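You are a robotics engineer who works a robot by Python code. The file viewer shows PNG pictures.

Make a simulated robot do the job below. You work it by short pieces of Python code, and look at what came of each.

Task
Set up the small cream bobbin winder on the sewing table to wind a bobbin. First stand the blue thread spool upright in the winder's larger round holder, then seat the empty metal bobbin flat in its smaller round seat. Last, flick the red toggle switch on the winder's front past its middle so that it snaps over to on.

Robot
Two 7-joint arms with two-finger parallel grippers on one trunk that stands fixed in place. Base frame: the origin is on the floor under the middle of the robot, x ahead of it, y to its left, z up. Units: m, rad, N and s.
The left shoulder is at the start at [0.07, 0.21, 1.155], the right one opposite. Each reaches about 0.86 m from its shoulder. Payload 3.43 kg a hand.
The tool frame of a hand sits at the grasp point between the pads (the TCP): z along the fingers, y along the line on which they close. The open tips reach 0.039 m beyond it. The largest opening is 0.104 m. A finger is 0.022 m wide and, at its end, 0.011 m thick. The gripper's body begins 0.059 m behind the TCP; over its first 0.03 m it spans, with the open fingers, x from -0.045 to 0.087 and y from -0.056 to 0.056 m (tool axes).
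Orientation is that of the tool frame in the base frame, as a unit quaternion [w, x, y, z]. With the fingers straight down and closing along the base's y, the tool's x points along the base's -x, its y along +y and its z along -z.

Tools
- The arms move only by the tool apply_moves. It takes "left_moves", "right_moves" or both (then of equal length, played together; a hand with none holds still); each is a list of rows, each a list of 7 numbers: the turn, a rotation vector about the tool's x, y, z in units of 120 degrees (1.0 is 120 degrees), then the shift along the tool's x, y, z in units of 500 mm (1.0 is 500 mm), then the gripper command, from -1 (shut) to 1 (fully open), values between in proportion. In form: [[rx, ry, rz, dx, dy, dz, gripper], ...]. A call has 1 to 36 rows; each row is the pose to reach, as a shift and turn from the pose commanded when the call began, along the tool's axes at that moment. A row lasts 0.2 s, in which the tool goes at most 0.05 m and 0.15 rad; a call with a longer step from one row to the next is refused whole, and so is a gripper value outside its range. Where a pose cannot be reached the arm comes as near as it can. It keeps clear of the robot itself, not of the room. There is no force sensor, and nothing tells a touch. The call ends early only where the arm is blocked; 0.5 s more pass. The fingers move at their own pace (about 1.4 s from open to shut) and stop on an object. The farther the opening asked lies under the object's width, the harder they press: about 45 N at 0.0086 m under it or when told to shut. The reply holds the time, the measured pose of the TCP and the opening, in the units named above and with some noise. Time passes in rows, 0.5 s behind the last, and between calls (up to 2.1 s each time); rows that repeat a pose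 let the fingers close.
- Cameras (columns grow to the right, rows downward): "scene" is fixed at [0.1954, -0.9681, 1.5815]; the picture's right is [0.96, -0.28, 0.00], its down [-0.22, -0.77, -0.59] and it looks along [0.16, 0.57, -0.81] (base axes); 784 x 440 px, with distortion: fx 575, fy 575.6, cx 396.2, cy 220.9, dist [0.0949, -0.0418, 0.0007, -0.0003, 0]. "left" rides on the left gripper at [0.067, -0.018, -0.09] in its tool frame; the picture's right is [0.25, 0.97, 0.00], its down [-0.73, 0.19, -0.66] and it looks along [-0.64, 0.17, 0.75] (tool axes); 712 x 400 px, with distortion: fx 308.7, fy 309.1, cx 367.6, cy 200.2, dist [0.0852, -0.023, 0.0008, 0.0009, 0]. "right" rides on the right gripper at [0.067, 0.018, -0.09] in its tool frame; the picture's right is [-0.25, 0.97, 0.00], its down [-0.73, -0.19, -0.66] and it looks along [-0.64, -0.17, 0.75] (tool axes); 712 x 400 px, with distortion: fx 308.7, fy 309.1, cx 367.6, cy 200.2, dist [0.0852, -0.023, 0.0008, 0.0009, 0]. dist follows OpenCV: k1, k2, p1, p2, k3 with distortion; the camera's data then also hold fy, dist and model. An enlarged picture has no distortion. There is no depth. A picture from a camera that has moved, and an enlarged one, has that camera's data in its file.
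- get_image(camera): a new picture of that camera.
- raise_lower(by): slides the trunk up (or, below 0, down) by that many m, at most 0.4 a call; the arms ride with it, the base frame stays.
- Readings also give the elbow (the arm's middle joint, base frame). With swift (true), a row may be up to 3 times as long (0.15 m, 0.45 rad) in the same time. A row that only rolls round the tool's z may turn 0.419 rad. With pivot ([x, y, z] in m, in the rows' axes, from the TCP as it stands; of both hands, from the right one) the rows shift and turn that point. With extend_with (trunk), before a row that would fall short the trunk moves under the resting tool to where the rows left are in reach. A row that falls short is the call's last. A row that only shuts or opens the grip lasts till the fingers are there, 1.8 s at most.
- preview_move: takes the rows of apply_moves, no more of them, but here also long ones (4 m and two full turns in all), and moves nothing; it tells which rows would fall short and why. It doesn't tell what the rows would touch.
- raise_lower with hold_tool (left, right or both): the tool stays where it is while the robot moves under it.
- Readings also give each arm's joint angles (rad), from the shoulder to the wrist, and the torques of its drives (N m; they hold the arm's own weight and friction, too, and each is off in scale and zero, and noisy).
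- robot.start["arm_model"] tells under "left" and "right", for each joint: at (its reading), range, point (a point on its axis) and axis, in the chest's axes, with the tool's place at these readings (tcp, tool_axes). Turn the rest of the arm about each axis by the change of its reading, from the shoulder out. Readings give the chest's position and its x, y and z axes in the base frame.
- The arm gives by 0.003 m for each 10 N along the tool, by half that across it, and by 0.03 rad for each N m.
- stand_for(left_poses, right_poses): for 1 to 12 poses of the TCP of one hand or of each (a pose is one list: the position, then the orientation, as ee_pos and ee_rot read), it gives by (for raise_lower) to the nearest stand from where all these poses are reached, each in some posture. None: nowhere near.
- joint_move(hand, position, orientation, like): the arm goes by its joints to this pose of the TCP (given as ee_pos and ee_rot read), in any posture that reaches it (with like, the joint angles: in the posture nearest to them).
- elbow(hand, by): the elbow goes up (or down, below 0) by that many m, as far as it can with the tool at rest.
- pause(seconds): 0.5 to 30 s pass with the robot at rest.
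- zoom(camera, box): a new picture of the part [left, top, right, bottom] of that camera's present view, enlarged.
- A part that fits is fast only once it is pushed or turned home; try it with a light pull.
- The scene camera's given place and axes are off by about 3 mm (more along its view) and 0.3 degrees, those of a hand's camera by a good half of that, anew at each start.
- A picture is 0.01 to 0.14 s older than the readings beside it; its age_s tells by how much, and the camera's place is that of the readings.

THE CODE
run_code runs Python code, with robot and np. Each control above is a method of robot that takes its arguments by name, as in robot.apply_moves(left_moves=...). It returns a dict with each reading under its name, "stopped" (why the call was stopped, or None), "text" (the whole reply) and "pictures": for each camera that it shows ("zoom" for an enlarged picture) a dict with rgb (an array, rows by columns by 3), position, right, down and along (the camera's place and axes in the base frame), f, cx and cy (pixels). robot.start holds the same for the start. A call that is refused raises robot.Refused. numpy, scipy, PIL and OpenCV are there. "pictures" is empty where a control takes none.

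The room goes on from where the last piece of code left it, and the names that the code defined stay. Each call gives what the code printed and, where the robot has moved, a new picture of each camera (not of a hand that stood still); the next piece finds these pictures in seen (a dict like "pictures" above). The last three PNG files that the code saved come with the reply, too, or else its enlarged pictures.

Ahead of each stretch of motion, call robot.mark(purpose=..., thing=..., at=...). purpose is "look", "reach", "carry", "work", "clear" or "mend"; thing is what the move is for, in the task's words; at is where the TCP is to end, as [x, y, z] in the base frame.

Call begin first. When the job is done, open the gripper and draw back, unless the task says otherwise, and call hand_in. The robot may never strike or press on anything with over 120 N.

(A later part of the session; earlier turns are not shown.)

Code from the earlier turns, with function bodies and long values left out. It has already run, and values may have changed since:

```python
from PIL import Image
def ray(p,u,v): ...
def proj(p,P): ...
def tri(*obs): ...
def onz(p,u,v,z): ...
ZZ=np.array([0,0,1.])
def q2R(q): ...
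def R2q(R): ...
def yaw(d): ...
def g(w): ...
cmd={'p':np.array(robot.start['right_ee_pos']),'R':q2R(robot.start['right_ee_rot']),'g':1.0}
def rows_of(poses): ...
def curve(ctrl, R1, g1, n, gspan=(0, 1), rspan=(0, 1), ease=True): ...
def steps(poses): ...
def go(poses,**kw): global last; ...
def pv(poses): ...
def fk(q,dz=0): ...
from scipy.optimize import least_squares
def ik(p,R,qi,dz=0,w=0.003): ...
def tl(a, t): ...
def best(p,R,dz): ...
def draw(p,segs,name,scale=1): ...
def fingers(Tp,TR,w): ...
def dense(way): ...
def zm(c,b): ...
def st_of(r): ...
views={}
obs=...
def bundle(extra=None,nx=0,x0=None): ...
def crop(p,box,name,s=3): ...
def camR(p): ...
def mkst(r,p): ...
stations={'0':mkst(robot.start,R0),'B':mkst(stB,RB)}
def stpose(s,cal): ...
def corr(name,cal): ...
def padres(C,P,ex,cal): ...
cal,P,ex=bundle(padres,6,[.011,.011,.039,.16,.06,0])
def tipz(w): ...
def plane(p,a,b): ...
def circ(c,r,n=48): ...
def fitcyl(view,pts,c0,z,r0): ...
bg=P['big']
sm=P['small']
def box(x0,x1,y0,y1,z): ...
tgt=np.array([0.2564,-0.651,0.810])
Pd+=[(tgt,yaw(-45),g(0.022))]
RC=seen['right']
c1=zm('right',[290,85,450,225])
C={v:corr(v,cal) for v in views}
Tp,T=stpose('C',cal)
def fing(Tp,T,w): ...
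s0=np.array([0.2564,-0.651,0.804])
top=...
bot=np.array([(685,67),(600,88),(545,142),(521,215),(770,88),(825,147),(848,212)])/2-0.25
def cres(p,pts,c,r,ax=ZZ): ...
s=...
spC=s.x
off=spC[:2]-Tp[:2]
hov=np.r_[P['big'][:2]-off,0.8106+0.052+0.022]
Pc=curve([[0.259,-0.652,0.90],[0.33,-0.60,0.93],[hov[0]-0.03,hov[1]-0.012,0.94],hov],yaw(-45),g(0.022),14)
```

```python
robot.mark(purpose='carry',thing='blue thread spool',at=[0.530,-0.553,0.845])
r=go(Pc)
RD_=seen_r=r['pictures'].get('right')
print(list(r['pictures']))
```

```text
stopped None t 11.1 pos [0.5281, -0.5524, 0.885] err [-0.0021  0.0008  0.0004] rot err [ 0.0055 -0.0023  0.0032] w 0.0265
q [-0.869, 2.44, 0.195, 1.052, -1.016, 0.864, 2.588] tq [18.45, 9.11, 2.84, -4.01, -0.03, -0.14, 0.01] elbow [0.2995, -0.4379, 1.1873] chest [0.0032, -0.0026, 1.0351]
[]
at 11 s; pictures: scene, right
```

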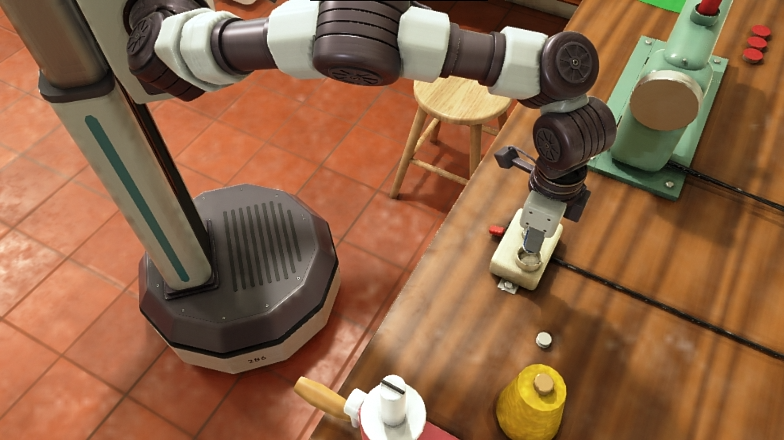

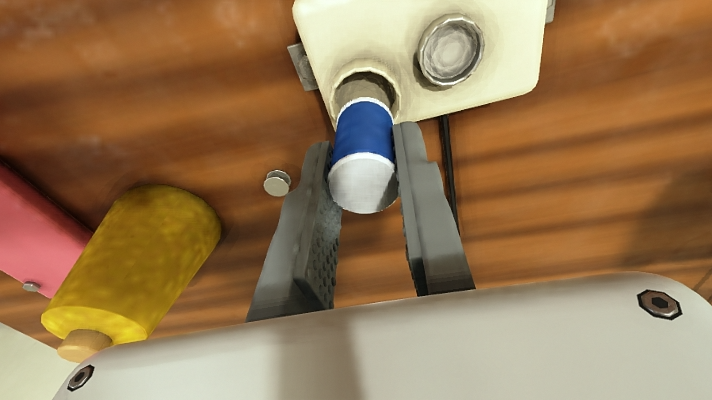

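```python
RDp=seen['right'];stations['D']=mkst(last,RDp);print(stations['D'][0])
d1=zm('right',[280,0,500,150]);d2=zm('right',[240,150,320,215]);SD=zm('scene',[485,205,585,300])
for n,p in dict(d1=d1,d2=d2,RDp=RDp).items():views[n]=(p,'D')
views['SD']=(SD,None)
C={v:corr(v,cal) for v in views}
Tp,T=stpose('D',cal)
sD=Tp+T.apply([0.0026,0,-0.0003]);bD=Tp+T.apply([0.0026,0,0.0453])
segs=[(circ(bg,.0197),(255,0,0)),(circ(bg,.0175),(0,255,0)),(circ(sm,.016),(255,0,0)),(circ(sm,.014),(0,255,0)),(circ(sD,.0142),(255,255,0)),(circ(bD,.0142),(255,255,0))]
draw(C['d1'],segs,'o1.png',2);draw(C['SD'],segs+fing(Tp,T,.0265),'o2.png',2)
draw(C['d2'],[(circ(P['bob'],.0105),(255,0,0))],'o3.png',1)
```

```text
station diff [-0.0004 -0.0012  0.0012] [-0.0023 -0.0001 -0.0001]
[ 0.5279 -0.553   0.8856]
at 11 s; pictures: o1.png, o2.png, o3.png
```

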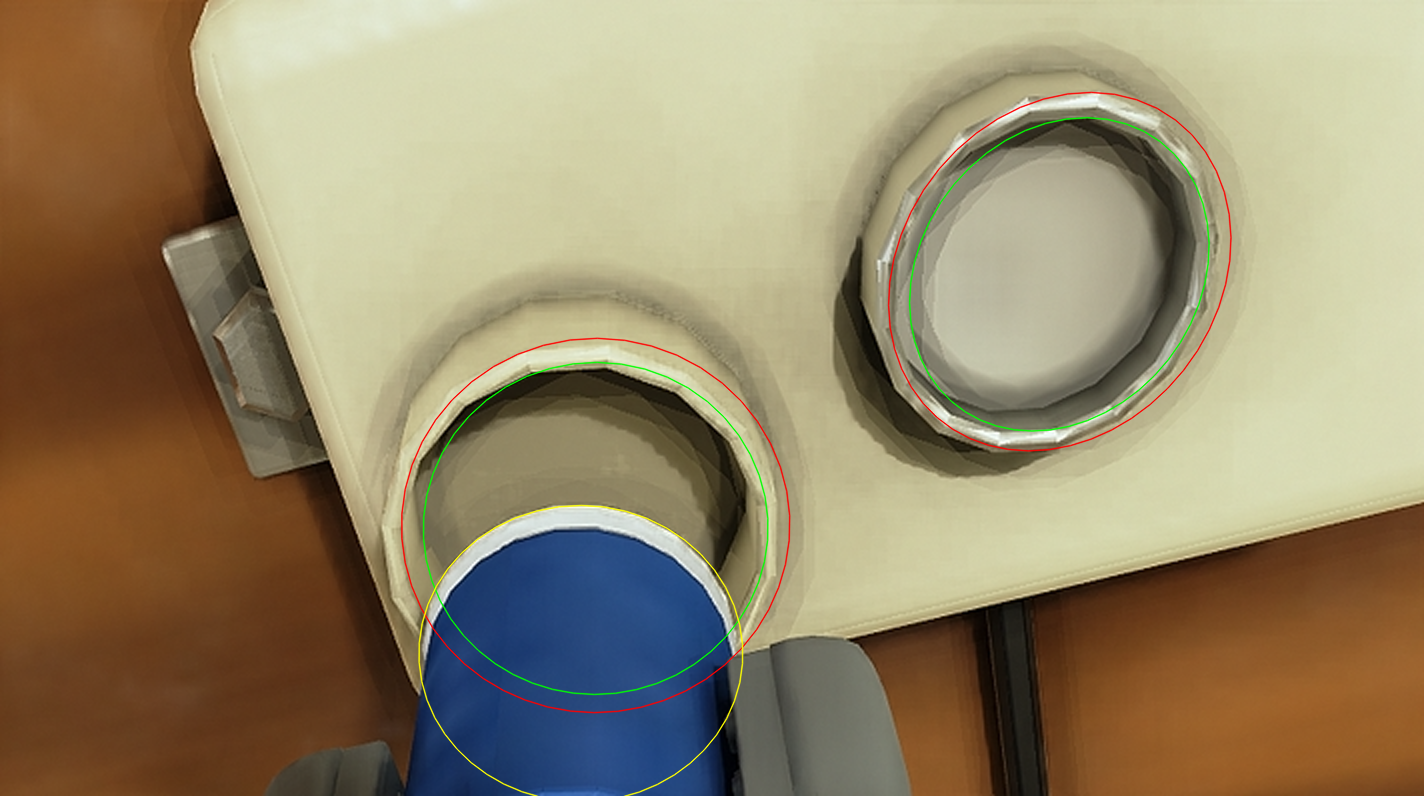

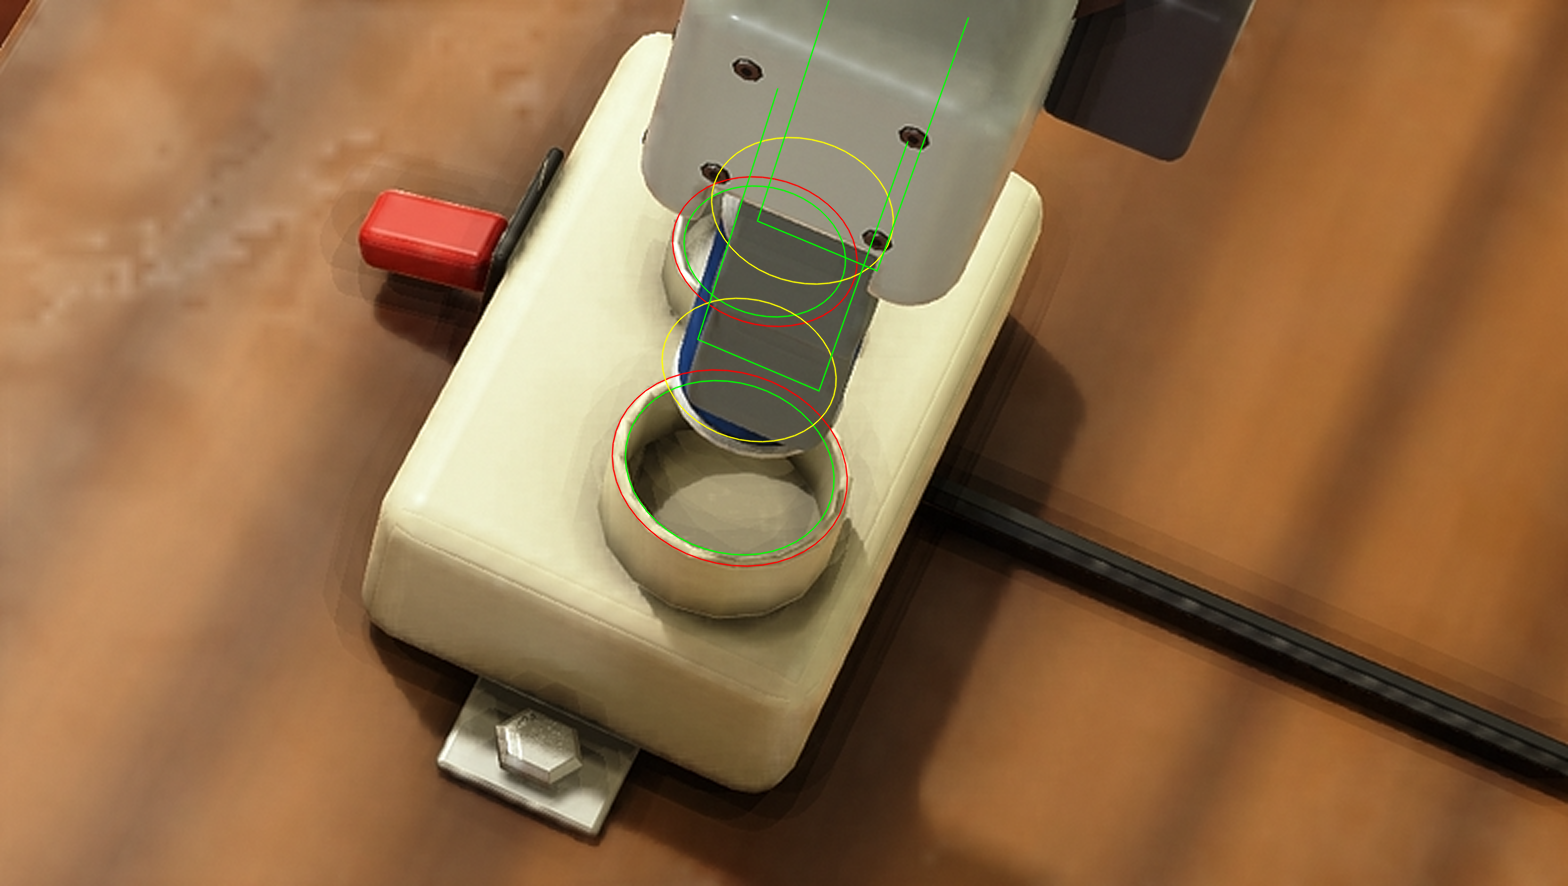

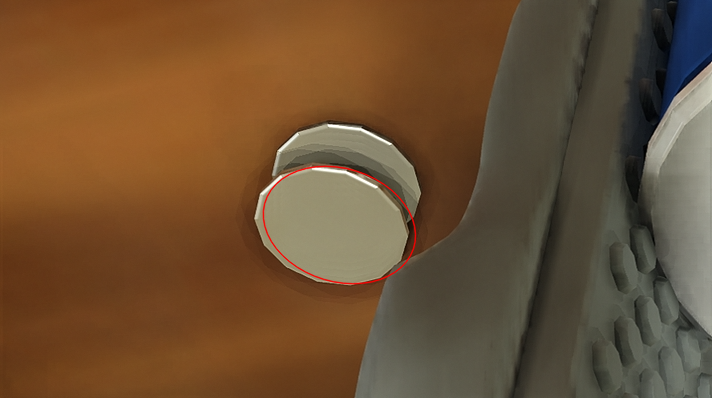

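```python
h=lambda L:np.array(L,float)/2-0.25
bigD=h([(383,525),(776,570),(773,500),(745,432),(690,378),(610,347),(528,350),(455,387),(402,450),(398,600)])
smD=h([(1028,96),(1098,94),(1162,114),(1205,165),(1219,235),(1213,305),(1181,372),(1128,422),(1060,447),(998,448),(940,427),(895,375),(878,262),(905,190),(958,134)])
bigr1=h([(348,515),(587,535),(455,430),(478,617),(390,448),(560,590),(385,585),(545,465)])
bigZ1=h([(687,468),(874,490),(770,404),(790,560),(718,420),(845,540),(712,525),(845,435)])
spSD=h([(678,385),(690,420),(730,448),(770,458),(815,450),(838,428)])
topB=[(257,240),(445,240),(350,146),(352,335),(284,175),(418,175),(287,308),(418,307)];botB=[(358,53),(282,125),(441,140),(305,75),(415,76)]
obs['bob']=[('Z3',390,186),('b2',334,333),('d2',332,226)]
obs['pa']=[('Z1',275,358),('r1',167,63),('b2',495,112),('d1',81,121)]
obs['pb']=[('Z1',336,387),('r1',140,126),('b2',477,179),('d1',126,239)]
def cpx(p,pts,c,r,ax=ZZ): return cres(p,pts,c,r,ax)*p['f']/np.linalg.norm(np.array(c)-p['position'])/1.5
def ex2(C,P,ex,cal):
    rb,rs,rsp,H,sx,sy,sz,bx,by=ex[6:15];out=[padres(C,P,ex,cal)]
    out+=[cpx(C['d1'],bigD,P['big'],rb),cpx(C['r1'],bigr1,P['big'],rb),cpx(C['Z1'],bigZ1,P['big'],rb),cpx(C['d1'],smD,P['small'],rs)]
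    out+=[cpx(C['b1'],topB,P['spool']-[0,0,.001],rsp),cpx(C['b1'],botB,P['spool']-[0,0,H-.001],rsp)]
    Tp,T=stpose('C',cal);a=Tp+T.apply([sx,sy,sz]);b=Tp+T.apply([bx,by,sz+H-.002])
    out+=[cpx(C['c1'],top,a,rsp),cpx(C['c1'],bot,b,rsp),[(a[2]-P['spool'][2]+.001)/.0007,sy/.0005,(bx-sx)/.001,(by-sy)/.0005]]
    Tp,T=stpose('D',cal);b=Tp+T.apply([bx,by,sz+H-.001])
    out+=[cpx(C['SD'],spSD,b,rsp),[(P['spool'][2]-H-P['pa'][2]+.002)/.0015]]
    return np.concatenate(out)
cal,P,ex=bundle(ex2,15,[.0104,.0101,.039,.186,.068,0,.0197,.016,.0142,.047,.0026,0,0,.0026,0])
C={v:corr(v,cal) for v in views}
Tp,T=stpose('D',cal);rb,rs,rsp,H,sx,sy,sz,bx,by=ex[6:15]
bD=Tp+T.apply([bx,by,sz+H-.001]);print('TCP',Tp,'spool bottom',bD,'to rim centre',P['big']-bD)
```

```text
cost 45.020200003958166 n 206
scene [-0.0029  0.0006 -0.0027 -0.0031  0.0043  0.0017] [0.0024 0.0024 0.0025 0.0028 0.003  0.0025]
hand [ 0.0035  0.0011 -0.001  -0.0021  0.0061  0.002 ] [0.0006 0.0003 0.0012 0.0016 0.0023 0.0019]
0 [-0.0001 -0.0002  0.0001 -0.0005  0.0002 -0.0008] [0.0005 0.0005 0.0005 0.0016 0.0017 0.0017]
B [ 0.0001 -0.      0.0008  0.0009 -0.0009 -0.0002] [0.0005 0.0004 0.0006 0.0019 0.0018 0.0017]
C [ 0.     -0.     -0.0005  0.0009  0.0005 -0.    ] [0.0005 0.0005 0.0005 0.0021 0.002  0.002 ]
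D [-0.      0.0002 -0.0002 -0.0001  0.0012  0.0004] [0.0005 0.0005 0.0005 0.0019 0.002  0.0018]
bolt [ 0.4918 -0.569   0.7654] [0.0009 0.0008 0.0017] [[-1.0, 0.4], [0.7, 0.3], [-0.1, 0.8]]
pa [ 0.4762 -0.5648  0.7584] [0.0007 0.0007 0.0016] [[-1.1, 1.1], [0.5, -0.7], [1.4, 1.4], [-0.1, 0.3]]
pb [ 0.4968 -0.5857  0.7589] [0.0007 0.0008 0.0016] [[0.3, 0.3], [-1.0, -0.4], [0.7, -0.5], [0.4, -0.0]]
pk1 [ 0.2679 -0.7258  0.7791] [0.0008 0.0027 0.0037] [[0.0, -0.1], [0.0, 0.1]]
pk2 [ 0.3961 -0.8534  0.7797] [0.0019 0.0041 0.0036] [[0.1, -0.1], [-0.0, 0.1]]
spool [ 0.2557 -0.6503  0.8076] [0.0006 0.0008 0.0015] [[0.8, -0.7], [0.3, 5.7]]
bob [ 0.5076 -0.6702  0.7676] [0.0007 0.0009 0.0016] [[0.8, -0.4], [-0.5, -0.6], [-0.2, -0.1]]
big [ 0.5264 -0.5516  0.8134] [0.0007 0.0007 0.0015] [[1.2, 0.0], [-1.0, 2.1]]
small [ 0.5524 -0.5091  0.8082] [0.0008 0.0007 0.0017] [[0.9, 0.0], [1.0, 1.5]]
pl1 [ 0.5317 -0.4704  0.7949] [0.0009 0.0008 0.0018] [[0.3, -0.3], [-0.3, -0.7]]
ytop [ 0.439  -0.7641  0.8771] [0.001  0.0011 0.0018] [[-0.2, 0.1], [0.1, 0.3]]
extra [ 0.0104  0.0101  0.039   0.1865  0.0684  0.0002  0.0197  0.016   0.0141
  0.0501  0.003   0.     -0.0012  0.0019 -0.0002] [0.0003 0.0002 0.0009 0.0064 0.0007 0.0003 0.0001 0.0001 0.0001 0.0007
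 0.0007 0.0002 0.0013 0.0007 0.0003]
TCP [ 0.5279 -0.5528  0.8854] spool bottom [ 0.5264 -0.5514  0.8374] to rim centre [-0.     -0.0002 -0.0241]
at 11 s; pictures: none, as the robot has not moved
```

```python
bg=P['big'];sm=P['small']
def zfit(v,pts,c,r):
    s=least_squares(lambda x:cres(C[v],pts,[c[0],c[1],x[0]],r),[c[2]-0.01],x_scale=1e-3);return s.x[0],np.abs(s.fun).max()
print('big floor',zfit('r1',h([(490,552),(445,545),(530,545)]),bg,0.0173))
print('big base',zfit('d1',h([(570,296),(530,298),(620,296)]),bg,0.0195),zfit('r1',h([(475,374)]),bg,0.0195))
print('small floor',zfit('d1',h([(1025,411),(1100,378),(1150,315)]),sm,0.0135),zfit('r1',h([(765,610)]),sm,0.0135),zfit('Z5',[(590,193)],sm,0.0135))
zf=zfit('r1',h([(490,552),(445,545),(530,545)]),bg,0.0173)[0]
drop=bD[2]-zf
print('drop',drop)
tgt=np.array([cmd['p'][0]-0.0012,cmd['p'][1]+0.0002,Tp[2]-drop+0.0003]);print(tgt)
if 0.035<drop<0.043:
    robot.mark(purpose='carry',thing='blue thread spool',at=tgt.tolist())
    r=go(curve([tgt],yaw(-45),g(0.022),6))
```

```text
big floor (np.float64(0.7985923853347018), np.float64(0.000637716633957619))
big base (np.float64(0.7973949772304098), np.float64(0.0002703498558983414)) (np.float64(0.7965280265034279), np.float64(5.186071648510815e-09))
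small floor (np.float64(0.8025012145800632), np.float64(0.0005412831364522263)) (np.float64(0.8018216607722064), np.float64(9.433160849670053e-12)) (np.float64(0.8035155865735423), np.float64(3.564194755306671e-10))
drop 0.03883055396519719
[ 0.529  -0.553   0.8469]
stopped None t 12.6 pos [0.5285, -0.5532, 0.8484] err [-0.0005 -0.0002  0.0015] rot err [ 0.0037 -0.0015  0.004 ] w 0.0265
q [-0.932, 2.398, 0.248, 1.082, -0.972, 0.785, 2.627] tq [18.29, 9.07, 3.04, -3.5, 0.04, 0.0, 0.02] elbow [0.3034, -0.4424, 1.1698] chest [0.0033, -0.0026, 1.0351]
at 13 s; pictures: scene, right
```

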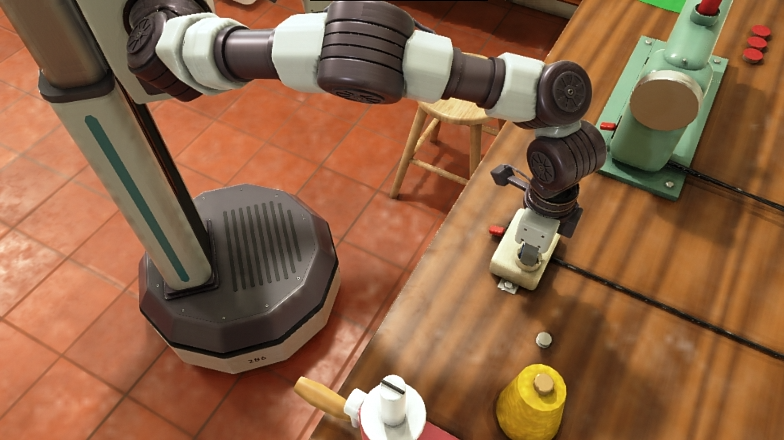

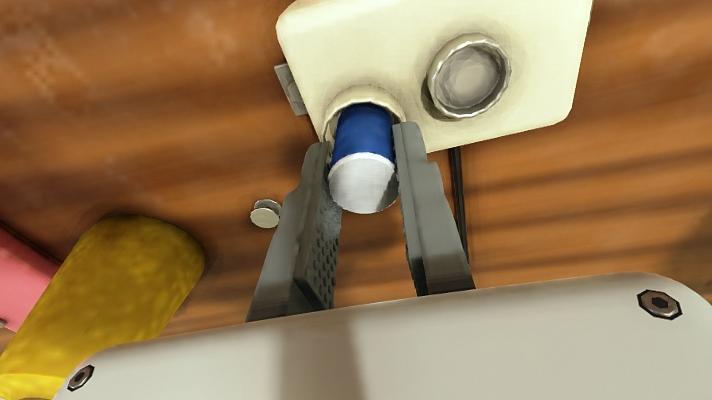

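```python
REp=seen['right'];stations['E']=mkst(last,REp);print(stations['E'][0])
e1=zm('right',[310,15,530,165]);e2=zm('right',[228,182,308,245])
for n,p in dict(e1=e1,e2=e2,REp=REp).items():views[n]=(p,'E')
C={v:corr(v,cal) for v in views}
bb=P['bob']
segs=[(circ(bg,.0197),(255,0,0)),(circ(bg,.0175),(0,255,0)),(circ(sm,.016),(255,0,0)),(circ(sm,.014),(0,255,0)),(circ(sm-[0,0,.0057],.0135),(0,0,255))]
draw(C['e1'],segs,'o1.png',2)
draw(C['e2'],[(circ(bb,.0105),(255,0,0)),(circ(bb-[0,0,.011],.0105),(0,255,0))],'o2.png',2)
TpB,TB=stpose('B',cal)
for a,b in[(306,26),(335,26),(348,42),(365,85),(394,95),(420,155),(480,265)]:
    o,d=ray(C['b5'],a,b);o=TB.inv().apply(o-TpB);d=TB.inv().apply(d);X=o+d*(0.0105-o[0])/d[0]
    print('thick',round(X[1]-0.0275,4),'above tip',round(tipz(.055)-X[2],4))
```

```text
station diff [ 0.0003 -0.0006 -0.001 ] [-0.0003  0.0013 -0.0007]
[ 0.5286 -0.5535  0.8479]
thick 0.0039 above tip -0.0005
thick 0.0092 above tip 0.0025
thick 0.0102 above tip 0.0101
thick 0.0096 above tip 0.0263
thick 0.0132 above tip 0.0312
thick 0.0125 above tip 0.0478
thick 0.0128 above tip 0.07
at 13 s; pictures: o1.png, o2.png
```

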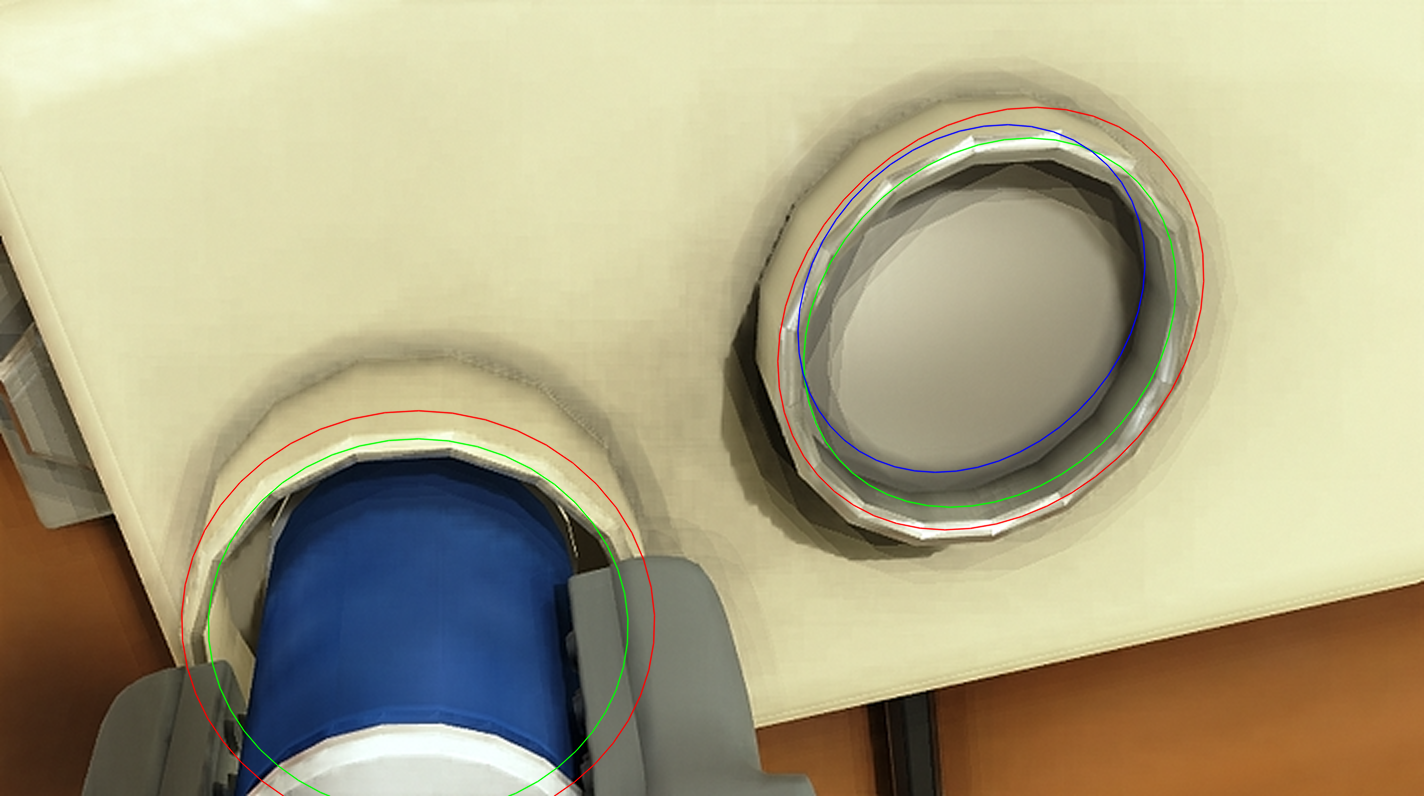

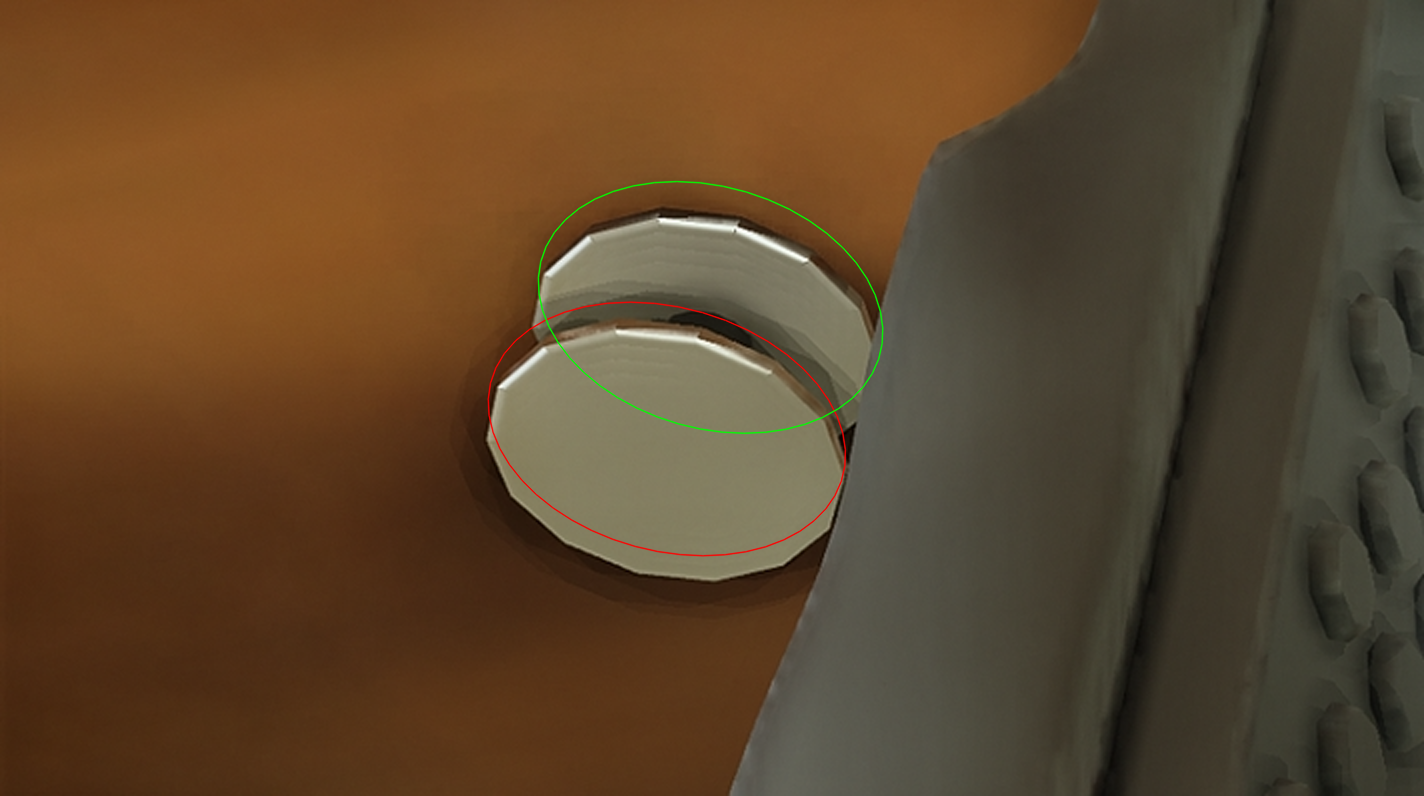

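```python
smE=h([(972,137),(1062,131),(1133,162),(1180,228),(1198,300),(1181,383),(1135,452),(1068,507),(995,537),(918,540),(848,515),(798,455),(783,328),(818,245),(885,181)])
bigE=h([(183,640),(200,560),(265,487),(350,437),(455,432),(545,468),(615,525)])
obs['bob']=[('Z3',390,186),('b2',334,333),('d2',332,226),('e2',333,226)]
obs['spool']=[('Z2',349.5,147)]+[('b1',351,244)]
def ex3(C,P,ex,cal):
    return np.r_[ex2(C,P,ex,cal),cpx(C['e1'],smE,P['small'],ex[7])/1.5,cpx(C['e1'],bigE,P['big'],ex[6])/1.5]
cal,P,ex=bundle(ex3,15,ex)
C={v:corr(v,cal) for v in views};bb=P['bob'];sm=P['small'];bg=P['big']
print('E',stpose('E',cal)[0],'cmd',cmd['p'])
bt=h([(487,440),(511,496),(566,543),(638,573),(716,582),(783,566),(831,528),(497,388),(543,346),(615,326),(700,331),(775,368)])
s=least_squares(lambda x:cres(C['e2'],bt,[x[0],x[1],bb[2]],x[2]),[bb[0],bb[1],.0105]);print(s.x)
print('bobbin foot',zfit('e2',h([(662,208),(740,217),(812,252),(590,229)]),np.r_[s.x[:2],bb[2]],s.x[2]))
```

```text
cost 46.919116990012824 n 236
scene [-0.003   0.0005 -0.0025 -0.0033  0.0041  0.001 ] [0.0024 0.0024 0.0024 0.0028 0.003  0.0024]
hand [ 0.0036  0.0012 -0.001  -0.0016  0.0049  0.0028] [0.0006 0.0003 0.0012 0.0016 0.0021 0.0019]
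0 [-0.     -0.0002  0.0001 -0.0008  0.0002 -0.0008] [0.0005 0.0005 0.0005 0.0016 0.0017 0.0017]
B [ 0.0002 -0.0001  0.0009  0.0008 -0.0012 -0.0006] [0.0005 0.0004 0.0006 0.0018 0.0018 0.0017]
C [-0.     -0.     -0.0005  0.0009  0.0005 -0.    ] [0.0005 0.0005 0.0005 0.0021 0.002  0.002 ]
D [ 0.0003 -0.0002 -0.0001 -0.0008  0.0013 -0.    ] [0.0004 0.0004 0.0004 0.0018 0.002  0.0016]
E [-0.0004  0.0006 -0.0001  0.0007 -0.0002  0.0004] [0.0004 0.0004 0.0004 0.0018 0.0019 0.0016]
bolt [ 0.492  -0.5695  0.7656] [0.0008 0.0008 0.0017] [[-1.0, 0.3], [0.7, 0.2], [-0.1, 0.9]]
pa [ 0.4765 -0.5653  0.7585] [0.0006 0.0007 0.0015] [[-1.1, 1.1], [0.5, -0.7], [1.3, 1.5], [-0.0, 0.2]]
pb [ 0.4971 -0.5862  0.7591] [0.0006 0.0007 0.0016] [[0.3, 0.3], [-1.1, -0.4], [0.7, -0.4], [0.4, -0.1]]
pk1 [ 0.268  -0.726   0.7793] [0.0007 0.0027 0.0036] [[0.0, -0.1], [0.0, 0.1]]
pk2 [ 0.3961 -0.8539  0.7801] [0.0018 0.0041 0.0036] [[0.1, -0.1], [-0.0, 0.1]]
spool [ 0.2558 -0.6505  0.8076] [0.0006 0.0008 0.0015] [[0.7, -0.7], [0.3, 3.0]]
bob [ 0.5077 -0.6707  0.7679] [0.0006 0.0008 0.0015] [[0.7, -0.5], [-0.5, -0.5], [-0.6, 0.0], [0.3, -0.1]]
big [ 0.5267 -0.5521  0.8135] [0.0006 0.0007 0.0014] [[1.3, -0.0], [-1.0, 2.1]]
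small [ 0.5527 -0.5096  0.8083] [0.0007 0.0006 0.0016] [[0.9, 0.2], [1.0, 1.3]]
pl1 [ 0.532  -0.4709  0.795 ] [0.0008 0.0007 0.0017] [[0.3, -0.3], [-0.3, -0.7]]
ytop [ 0.439  -0.7645  0.8774] [0.0009 0.0011 0.0017] [[-0.3, 0.1], [0.1, 0.4]]
extra [ 0.0104  0.0101  0.039   0.1861  0.0684  0.0003  0.0196  0.016   0.0142
  0.0501  0.003   0.     -0.0011  0.0019 -0.0002] [0.0003 0.0002 0.0009 0.0064 0.0007 0.0003 0.0001 0.0001 0.0001 0.0007
 0.0007 0.0002 0.0013 0.0007 0.0003]
E [ 0.5283 -0.5529  0.8478] cmd [ 0.529  -0.553   0.8469]
[ 0.5079 -0.671   0.0107]
bobbin foot (np.float64(0.7574406566067502), np.float64(0.00012466998829089096))
at 13 s; pictures: none, as the robot has not moved
```

```python
Rb=tl(-45,10)
gb=np.array([0.5078,-0.6709,0.7679-0.0048])-Rb.apply([0.002,0,tipz(.0205)])
hb=gb+[0,0,0.022];print(gb,hb)
p0=cmd['p'].copy()
rel=[(p0,yaw(-45),g(0.042))]
sv=dict(cmd);cmd['g']=g(0.042)
up=curve([p0+[0,0,0.05],p0+[0,-0.005,0.085],[0.515,-0.64,0.92],[hb[0],hb[1],0.89],hb],Rb,g(0.035),11,gspan=(0.55,0.8),rspan=(0.25,0.85))
cmd.update(sv)
print(np.array([p[0] for p in up]),steps(rel+up));pv(rel+up+[(gb,Rb,0)])
```

```text
[ 0.5063 -0.6694  0.7866] [ 0.5063 -0.6694  0.8086]
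[[ 0.529  -0.5532  0.8572]
 [ 0.5288 -0.5546  0.8733]
 [ 0.5278 -0.5617  0.8931]
 [ 0.5245 -0.5812  0.908 ]
 [ 0.5195 -0.6081  0.9089]
 [ 0.5144 -0.6338  0.8978]
 [ 0.5103 -0.6529  0.8784]
 [ 0.5078 -0.6635  0.8557]
 [ 0.5067 -0.6679  0.835 ]
 [ 0.5064 -0.6692  0.8189]
 [ 0.5063 -0.6694  0.8086]] (np.float64(0.028400381636299328), 0.03616404435380524)
every row is in reach
at 13 s; pictures: scene
```

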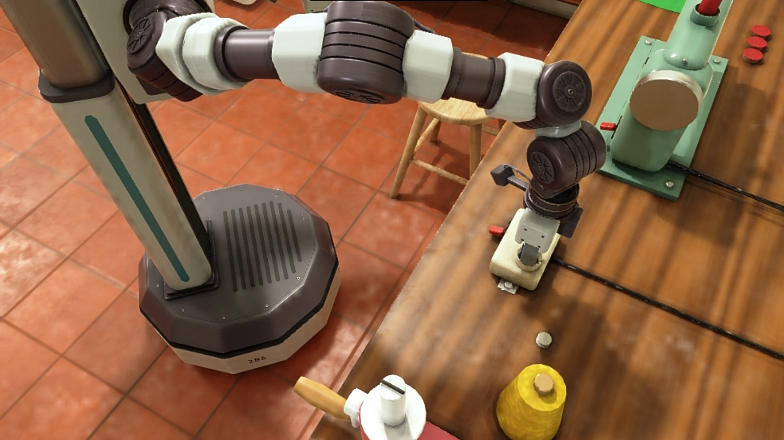

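```python
robot.mark(purpose='clear',thing='blue thread spool',at=[0.529,-0.553,0.89])
r=go(rel)
robot.mark(purpose='reach',thing='empty metal bobbin',at=gb.tolist())
r=go(up)
```

```text
stopped None t 13.4 pos [0.5282, -0.5524, 0.8485] err [-0.0008  0.0006  0.0016] rot err [ 0.0063 -0.0004  0.0032] w 0.0416
q [-0.932, 2.398, 0.248, 1.084, -0.972, 0.785, 2.628] tq [18.37, 8.11, 3.17, -3.52, -0.11, -0.03, 0.03] elbow [0.3034, -0.4424, 1.1698] chest [0.0033, -0.0025, 1.0351]
stopped None t 16.3 pos [0.5063, -0.6703, 0.8103] err [-0.     -0.0009  0.0017] rot err [ 0.0064 -0.0014  0.0032] w 0.035
q [-1.018, 2.241, 0.195, 0.908, -0.805, 0.675, 2.492] tq [17.14, 9.7, 2.59, -3.78, 0.08, -0.23, 0.02] elbow [0.277, -0.4837, 1.1291] chest [0.0032, -0.0029, 1.0351]
at 16 s; pictures: scene, right
```

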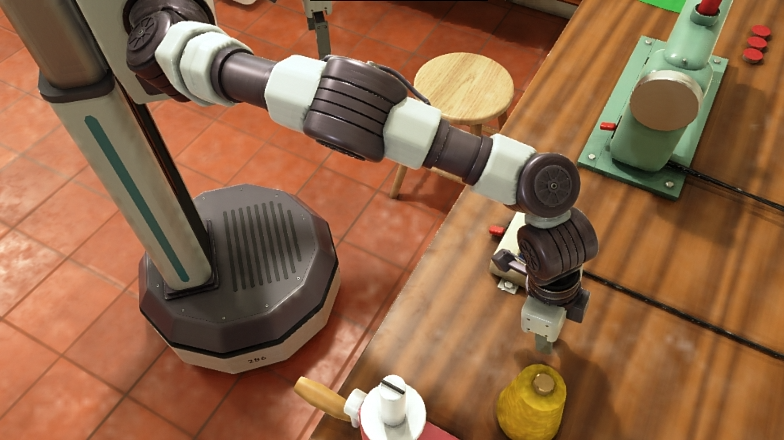

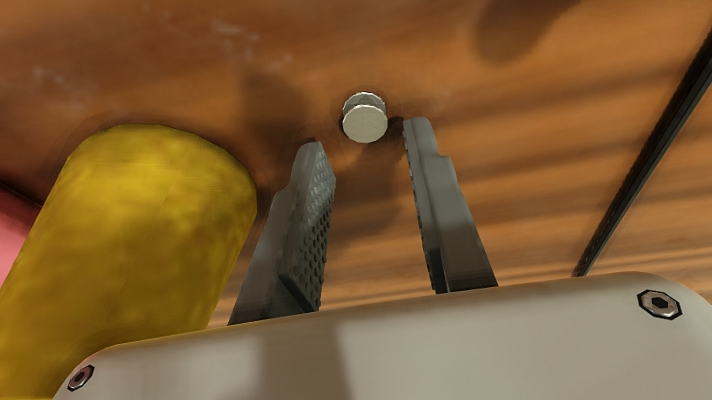

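```python
RFp=seen['right'];stations['F']=mkst(last,RFp);print(stations['F'][0])
f1=zm('right',[300,80,440,190]);SF=zm('scene',[505,305,585,385])
for n,p in dict(f1=f1,RFp=RFp).items():views[n]=(p,'F')
views['SF']=(SF,None)
C={v:corr(v,cal) for v in views};Tp,T=stpose('F',cal)
segs=[(circ(bb,.0106),(255,0,0)),(circ(bb-[0,0,.0105],.0106),(0,0,255))]+fing(Tp,T,.035)
draw(C['f1'],segs,'o1.png',2);draw(C['SF'],segs,'o2.png',1.5)
```

```text
station diff [-0.0008 -0.     -0.0014] [-0.0011  0.0008 -0.0007]
[ 0.5059 -0.6703  0.8096]
at 16 s; pictures: o1.png, o2.png
```

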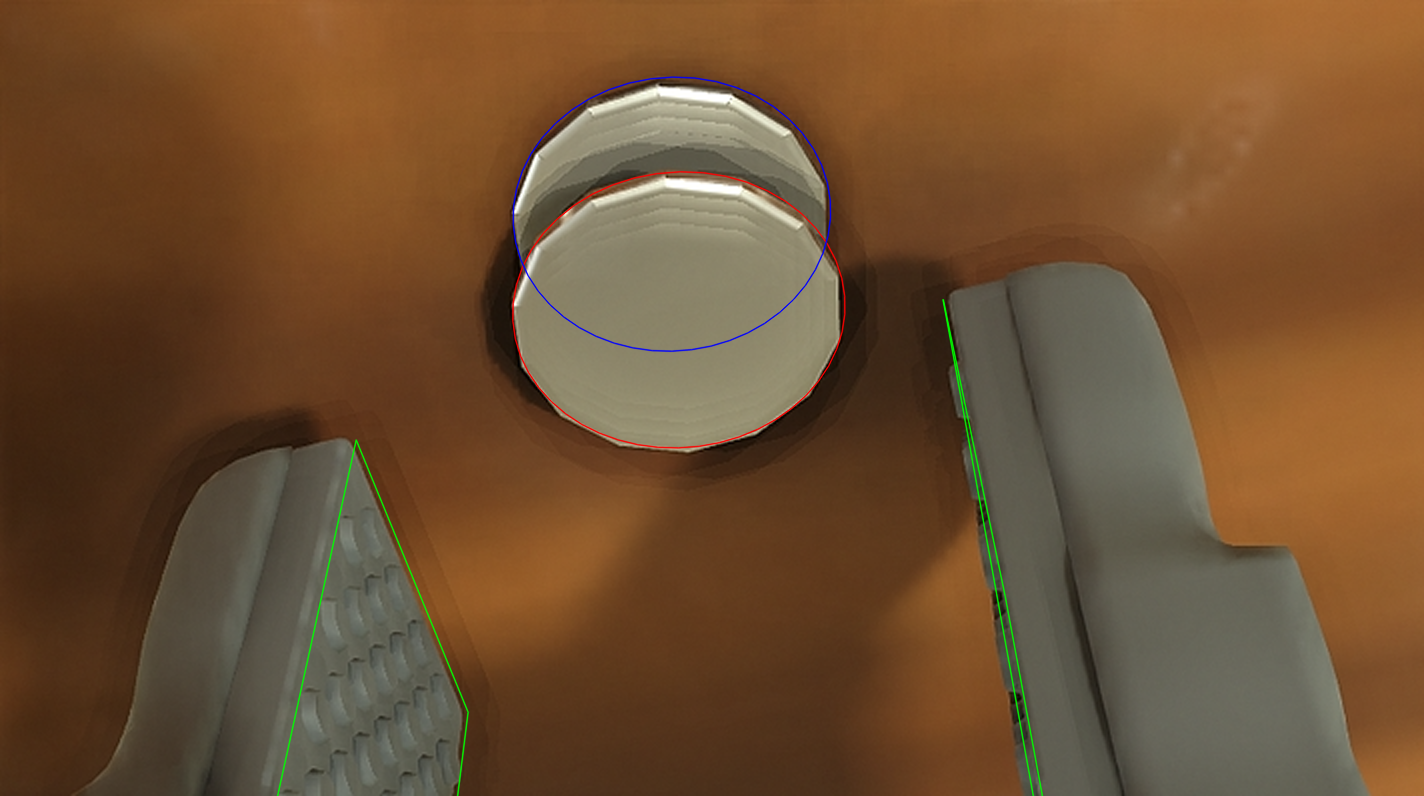

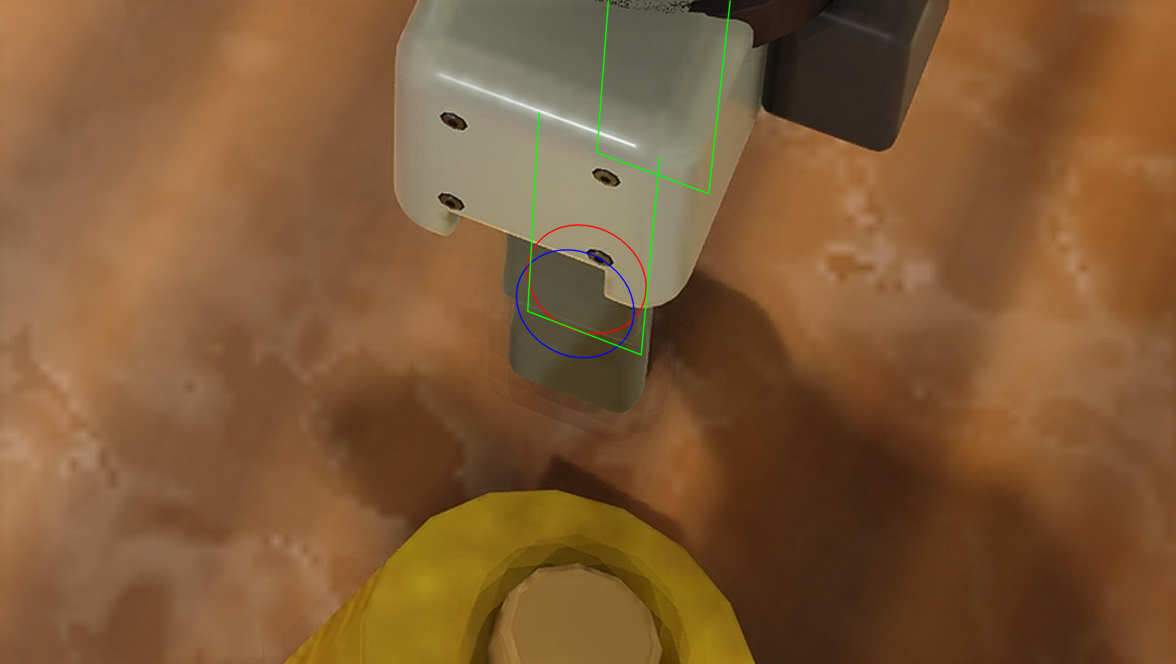

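```python
robot.mark(purpose='reach',thing='empty metal bobbin',at=gb.tolist())
tg=gb+[0.0001,0.0004,-0.0007]
Pd=curve([tg],Rb,g(0.035),4)+[(tg,Rb,g(0.0155))]
r=go(Pd)
```

```text
stopped None t 18.5 pos [0.5058, -0.6681, 0.7873] err [-0.0006  0.0009  0.0014] rot err [ 0.0045 -0.0004  0.0057] w 0.0195
q [-1.066, 2.225, 0.227, 0.922, -0.773, 0.639, 2.513] tq [16.59, 9.54, 2.69, -3.99, 0.07, -0.12, 0.04] elbow [0.2764, -0.4883, 1.1173] chest [0.0032, -0.0029, 1.035]
at 19 s; pictures: scene, right
```

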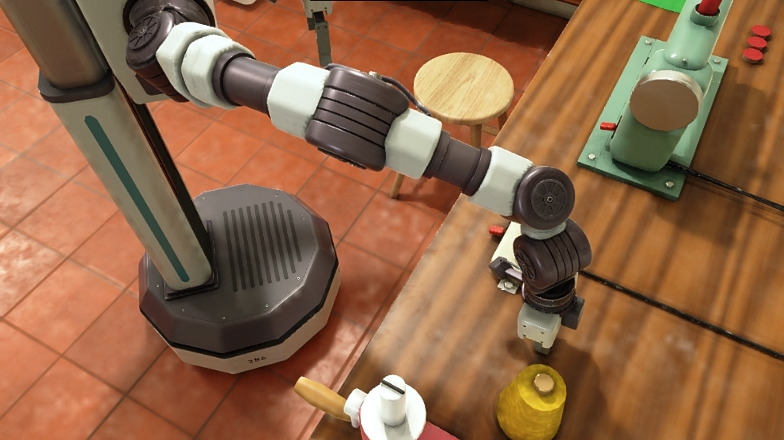

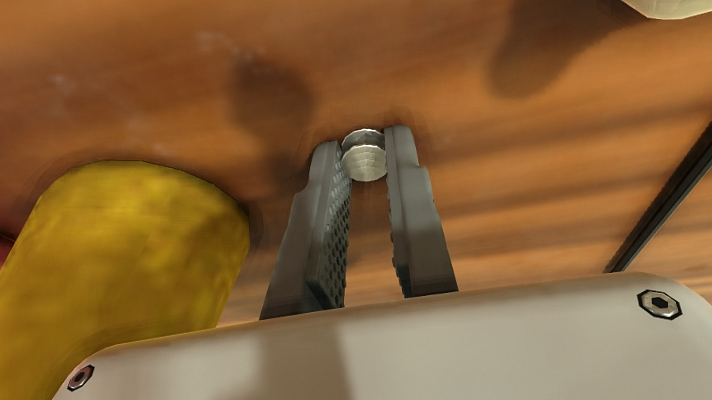

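```python
RGp=seen['right'];stations['G']=mkst(last,RGp);print(stations['G'][0])
g1=zm('right',[310,110,420,200]);views['g1']=(g1,'G');views['RGp']=(RGp,'G')
C={v:corr(v,cal) for v in views};Tp,T=stpose('G',cal)
segs=[(circ(bb,.0106),(255,0,0)),(circ(bb-[0,0,.0105],.0106),(0,0,255))]+fing(Tp,T,.0195)
draw(C['g1'],segs,'o1.png',2);print(T.inv().apply(bb-Tp),tipz(.0195))
```

```text
station diff [0.0004 0.0002 0.0001] [ 0.0021  0.0016 -0.0008]
[ 0.506  -0.668   0.7873]
[ 0.0002 -0.0008  0.0196] 0.023283
at 19 s; pictures: o1.png
```

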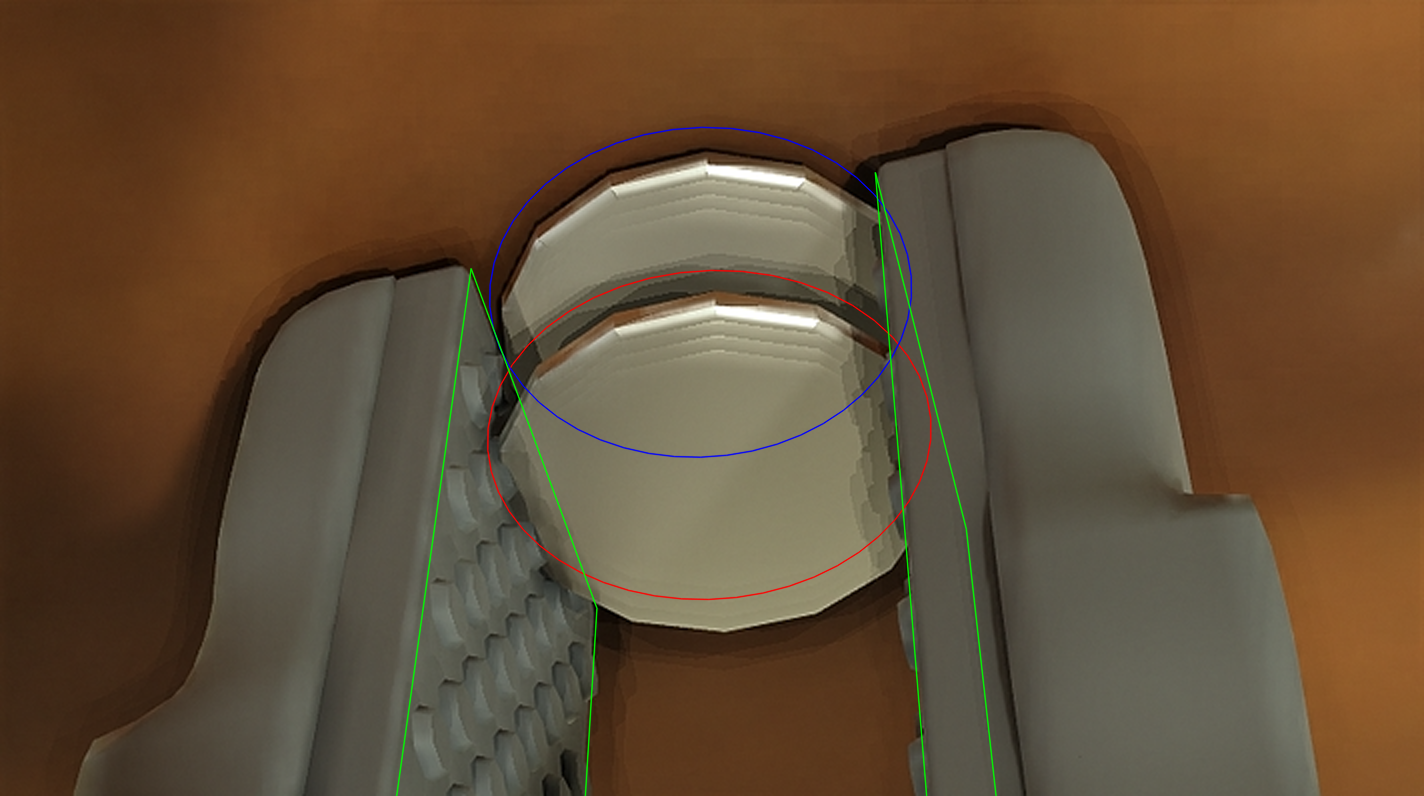

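```python
tp=h([(635,622),(725,632),(816,613),(891,568),(617,322),(716,296),(818,304),(540,368),(500,440)])
bt=h([(706,152),(805,164),(609,175),(537,226),(503,303)])
s=least_squares(lambda x:np.r_[cres(C['g1'],tp,x[:3],0.0106),cres(C['g1'],bt,x[3:6],0.0106),(x[2]-x[5]-0.0105)*0.5],[*bb,*(bb-[0,0,.0105])],x_scale=1e-3)
print(s.x,np.abs(s.fun).max())
bobT=T.inv().apply(s.x[:3]-Tp);bobB=T.inv().apply(s.x[3:]-Tp);print(bobT,bobB)
low=Tp+T.apply([0.0105,0,tipz(.0195)]);print('low corner above foot',low[2]-s.x[5],'tip under top',tipz(.0195)-bobT[2])
footoff=Rb.apply(bobB)
seat=np.r_[sm[:2],sm[2]-0.0057]-footoff;print('seat TCP',seat)
hs=seat+[0,0,0.0057+0.012]
p0=cmd['p'].copy()
Pc=curve([p0+[0,0,0.09],[0.53,-0.64,0.945],[0.56,-0.54,0.945],[hs[0],hs[1],0.93],hs],Rb,cmd['g'],13)
print(np.array([p[0] for p in Pc]),steps(Pc))
# clearance of fingers and bobbin from the spool
def clear(poses,w):
    out=[]
    pts=np.array([[x,y,z] for x in(-.0115,0,.0115) for y in(-w/2-.013,-w/2,0,w/2,w/2+.013) for z in np.linspace(-.04,.031,12)])
    for p,R,_ in poses:
        Q=p+R.apply(pts);dr=np.maximum(np.linalg.norm(Q[:,:2]-bg[:2],axis=1)-.0142,0);dz=np.maximum(Q[:,2]-0.849,0)
        out.append(np.hypot(dr,dz).min())
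    return np.array(out)
print(clear(Pc,.0195));pv(Pc+[(seat,Rb,0)])
```

```text
[ 0.5073 -0.669   0.7718  0.5075 -0.6691  0.7613] 0.00021042952212449104
[0.001  0.0001 0.0156] [0.0026 0.0001 0.026 ]
low corner above foot 0.0013663260487665196 tip under top 0.0076565284468428155
seat TCP [ 0.5512 -0.5083  0.8287]
[[ 0.5066 -0.6688  0.7972]
 [ 0.5074 -0.6677  0.8143]
 [ 0.5095 -0.6642  0.8363]
 [ 0.5137 -0.6566  0.8616]
 [ 0.5203 -0.6423  0.8872]
 [ 0.529  -0.6204  0.9091]
 [ 0.5382 -0.5922  0.923 ]
 [ 0.546  -0.5612  0.9263]
 [ 0.5507 -0.5335  0.9166]
 [ 0.5518 -0.5167  0.8961]
 [ 0.5515 -0.5103  0.8748]
 [ 0.5513 -0.5085  0.8577]
 [ 0.5512 -0.5083  0.8464]] (np.float64(0.03282093584257153), 0.0)
[0.0751 0.0739 0.0723 0.0671 0.0563 0.0452 0.0446 0.0448 0.035  0.0176
 0.0106 0.0112 0.0114]
every row is in reach
at 19 s; pictures: scene
```

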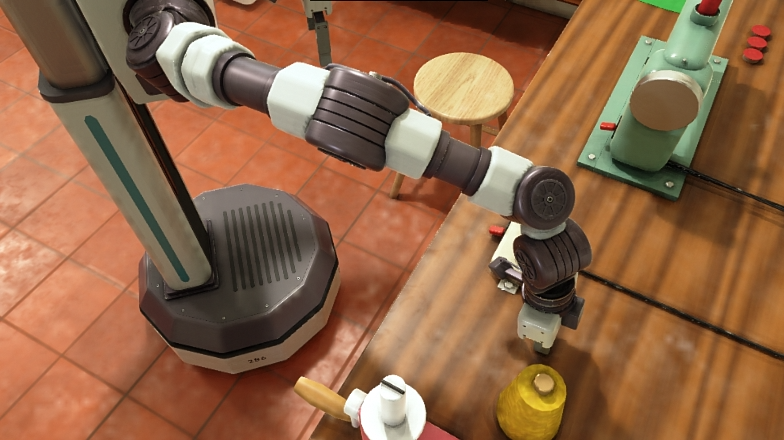

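```python
def gam(p,box,s): return crop(p,box,None,s)
Image.fromarray(gam(g1,(230,60,490,330),5)).save('o1.png')
Image.fromarray(gam(f1,(240,25,440,240),5)).save('o2.png')
Image.fromarray(np.hstack([gam(d2,(245,110,435,300),4),gam(e2,(235,100,445,290),4)])).save('o3.png')
```

```text
at 19 s; pictures: o1.png, o2.png, o3.png
```

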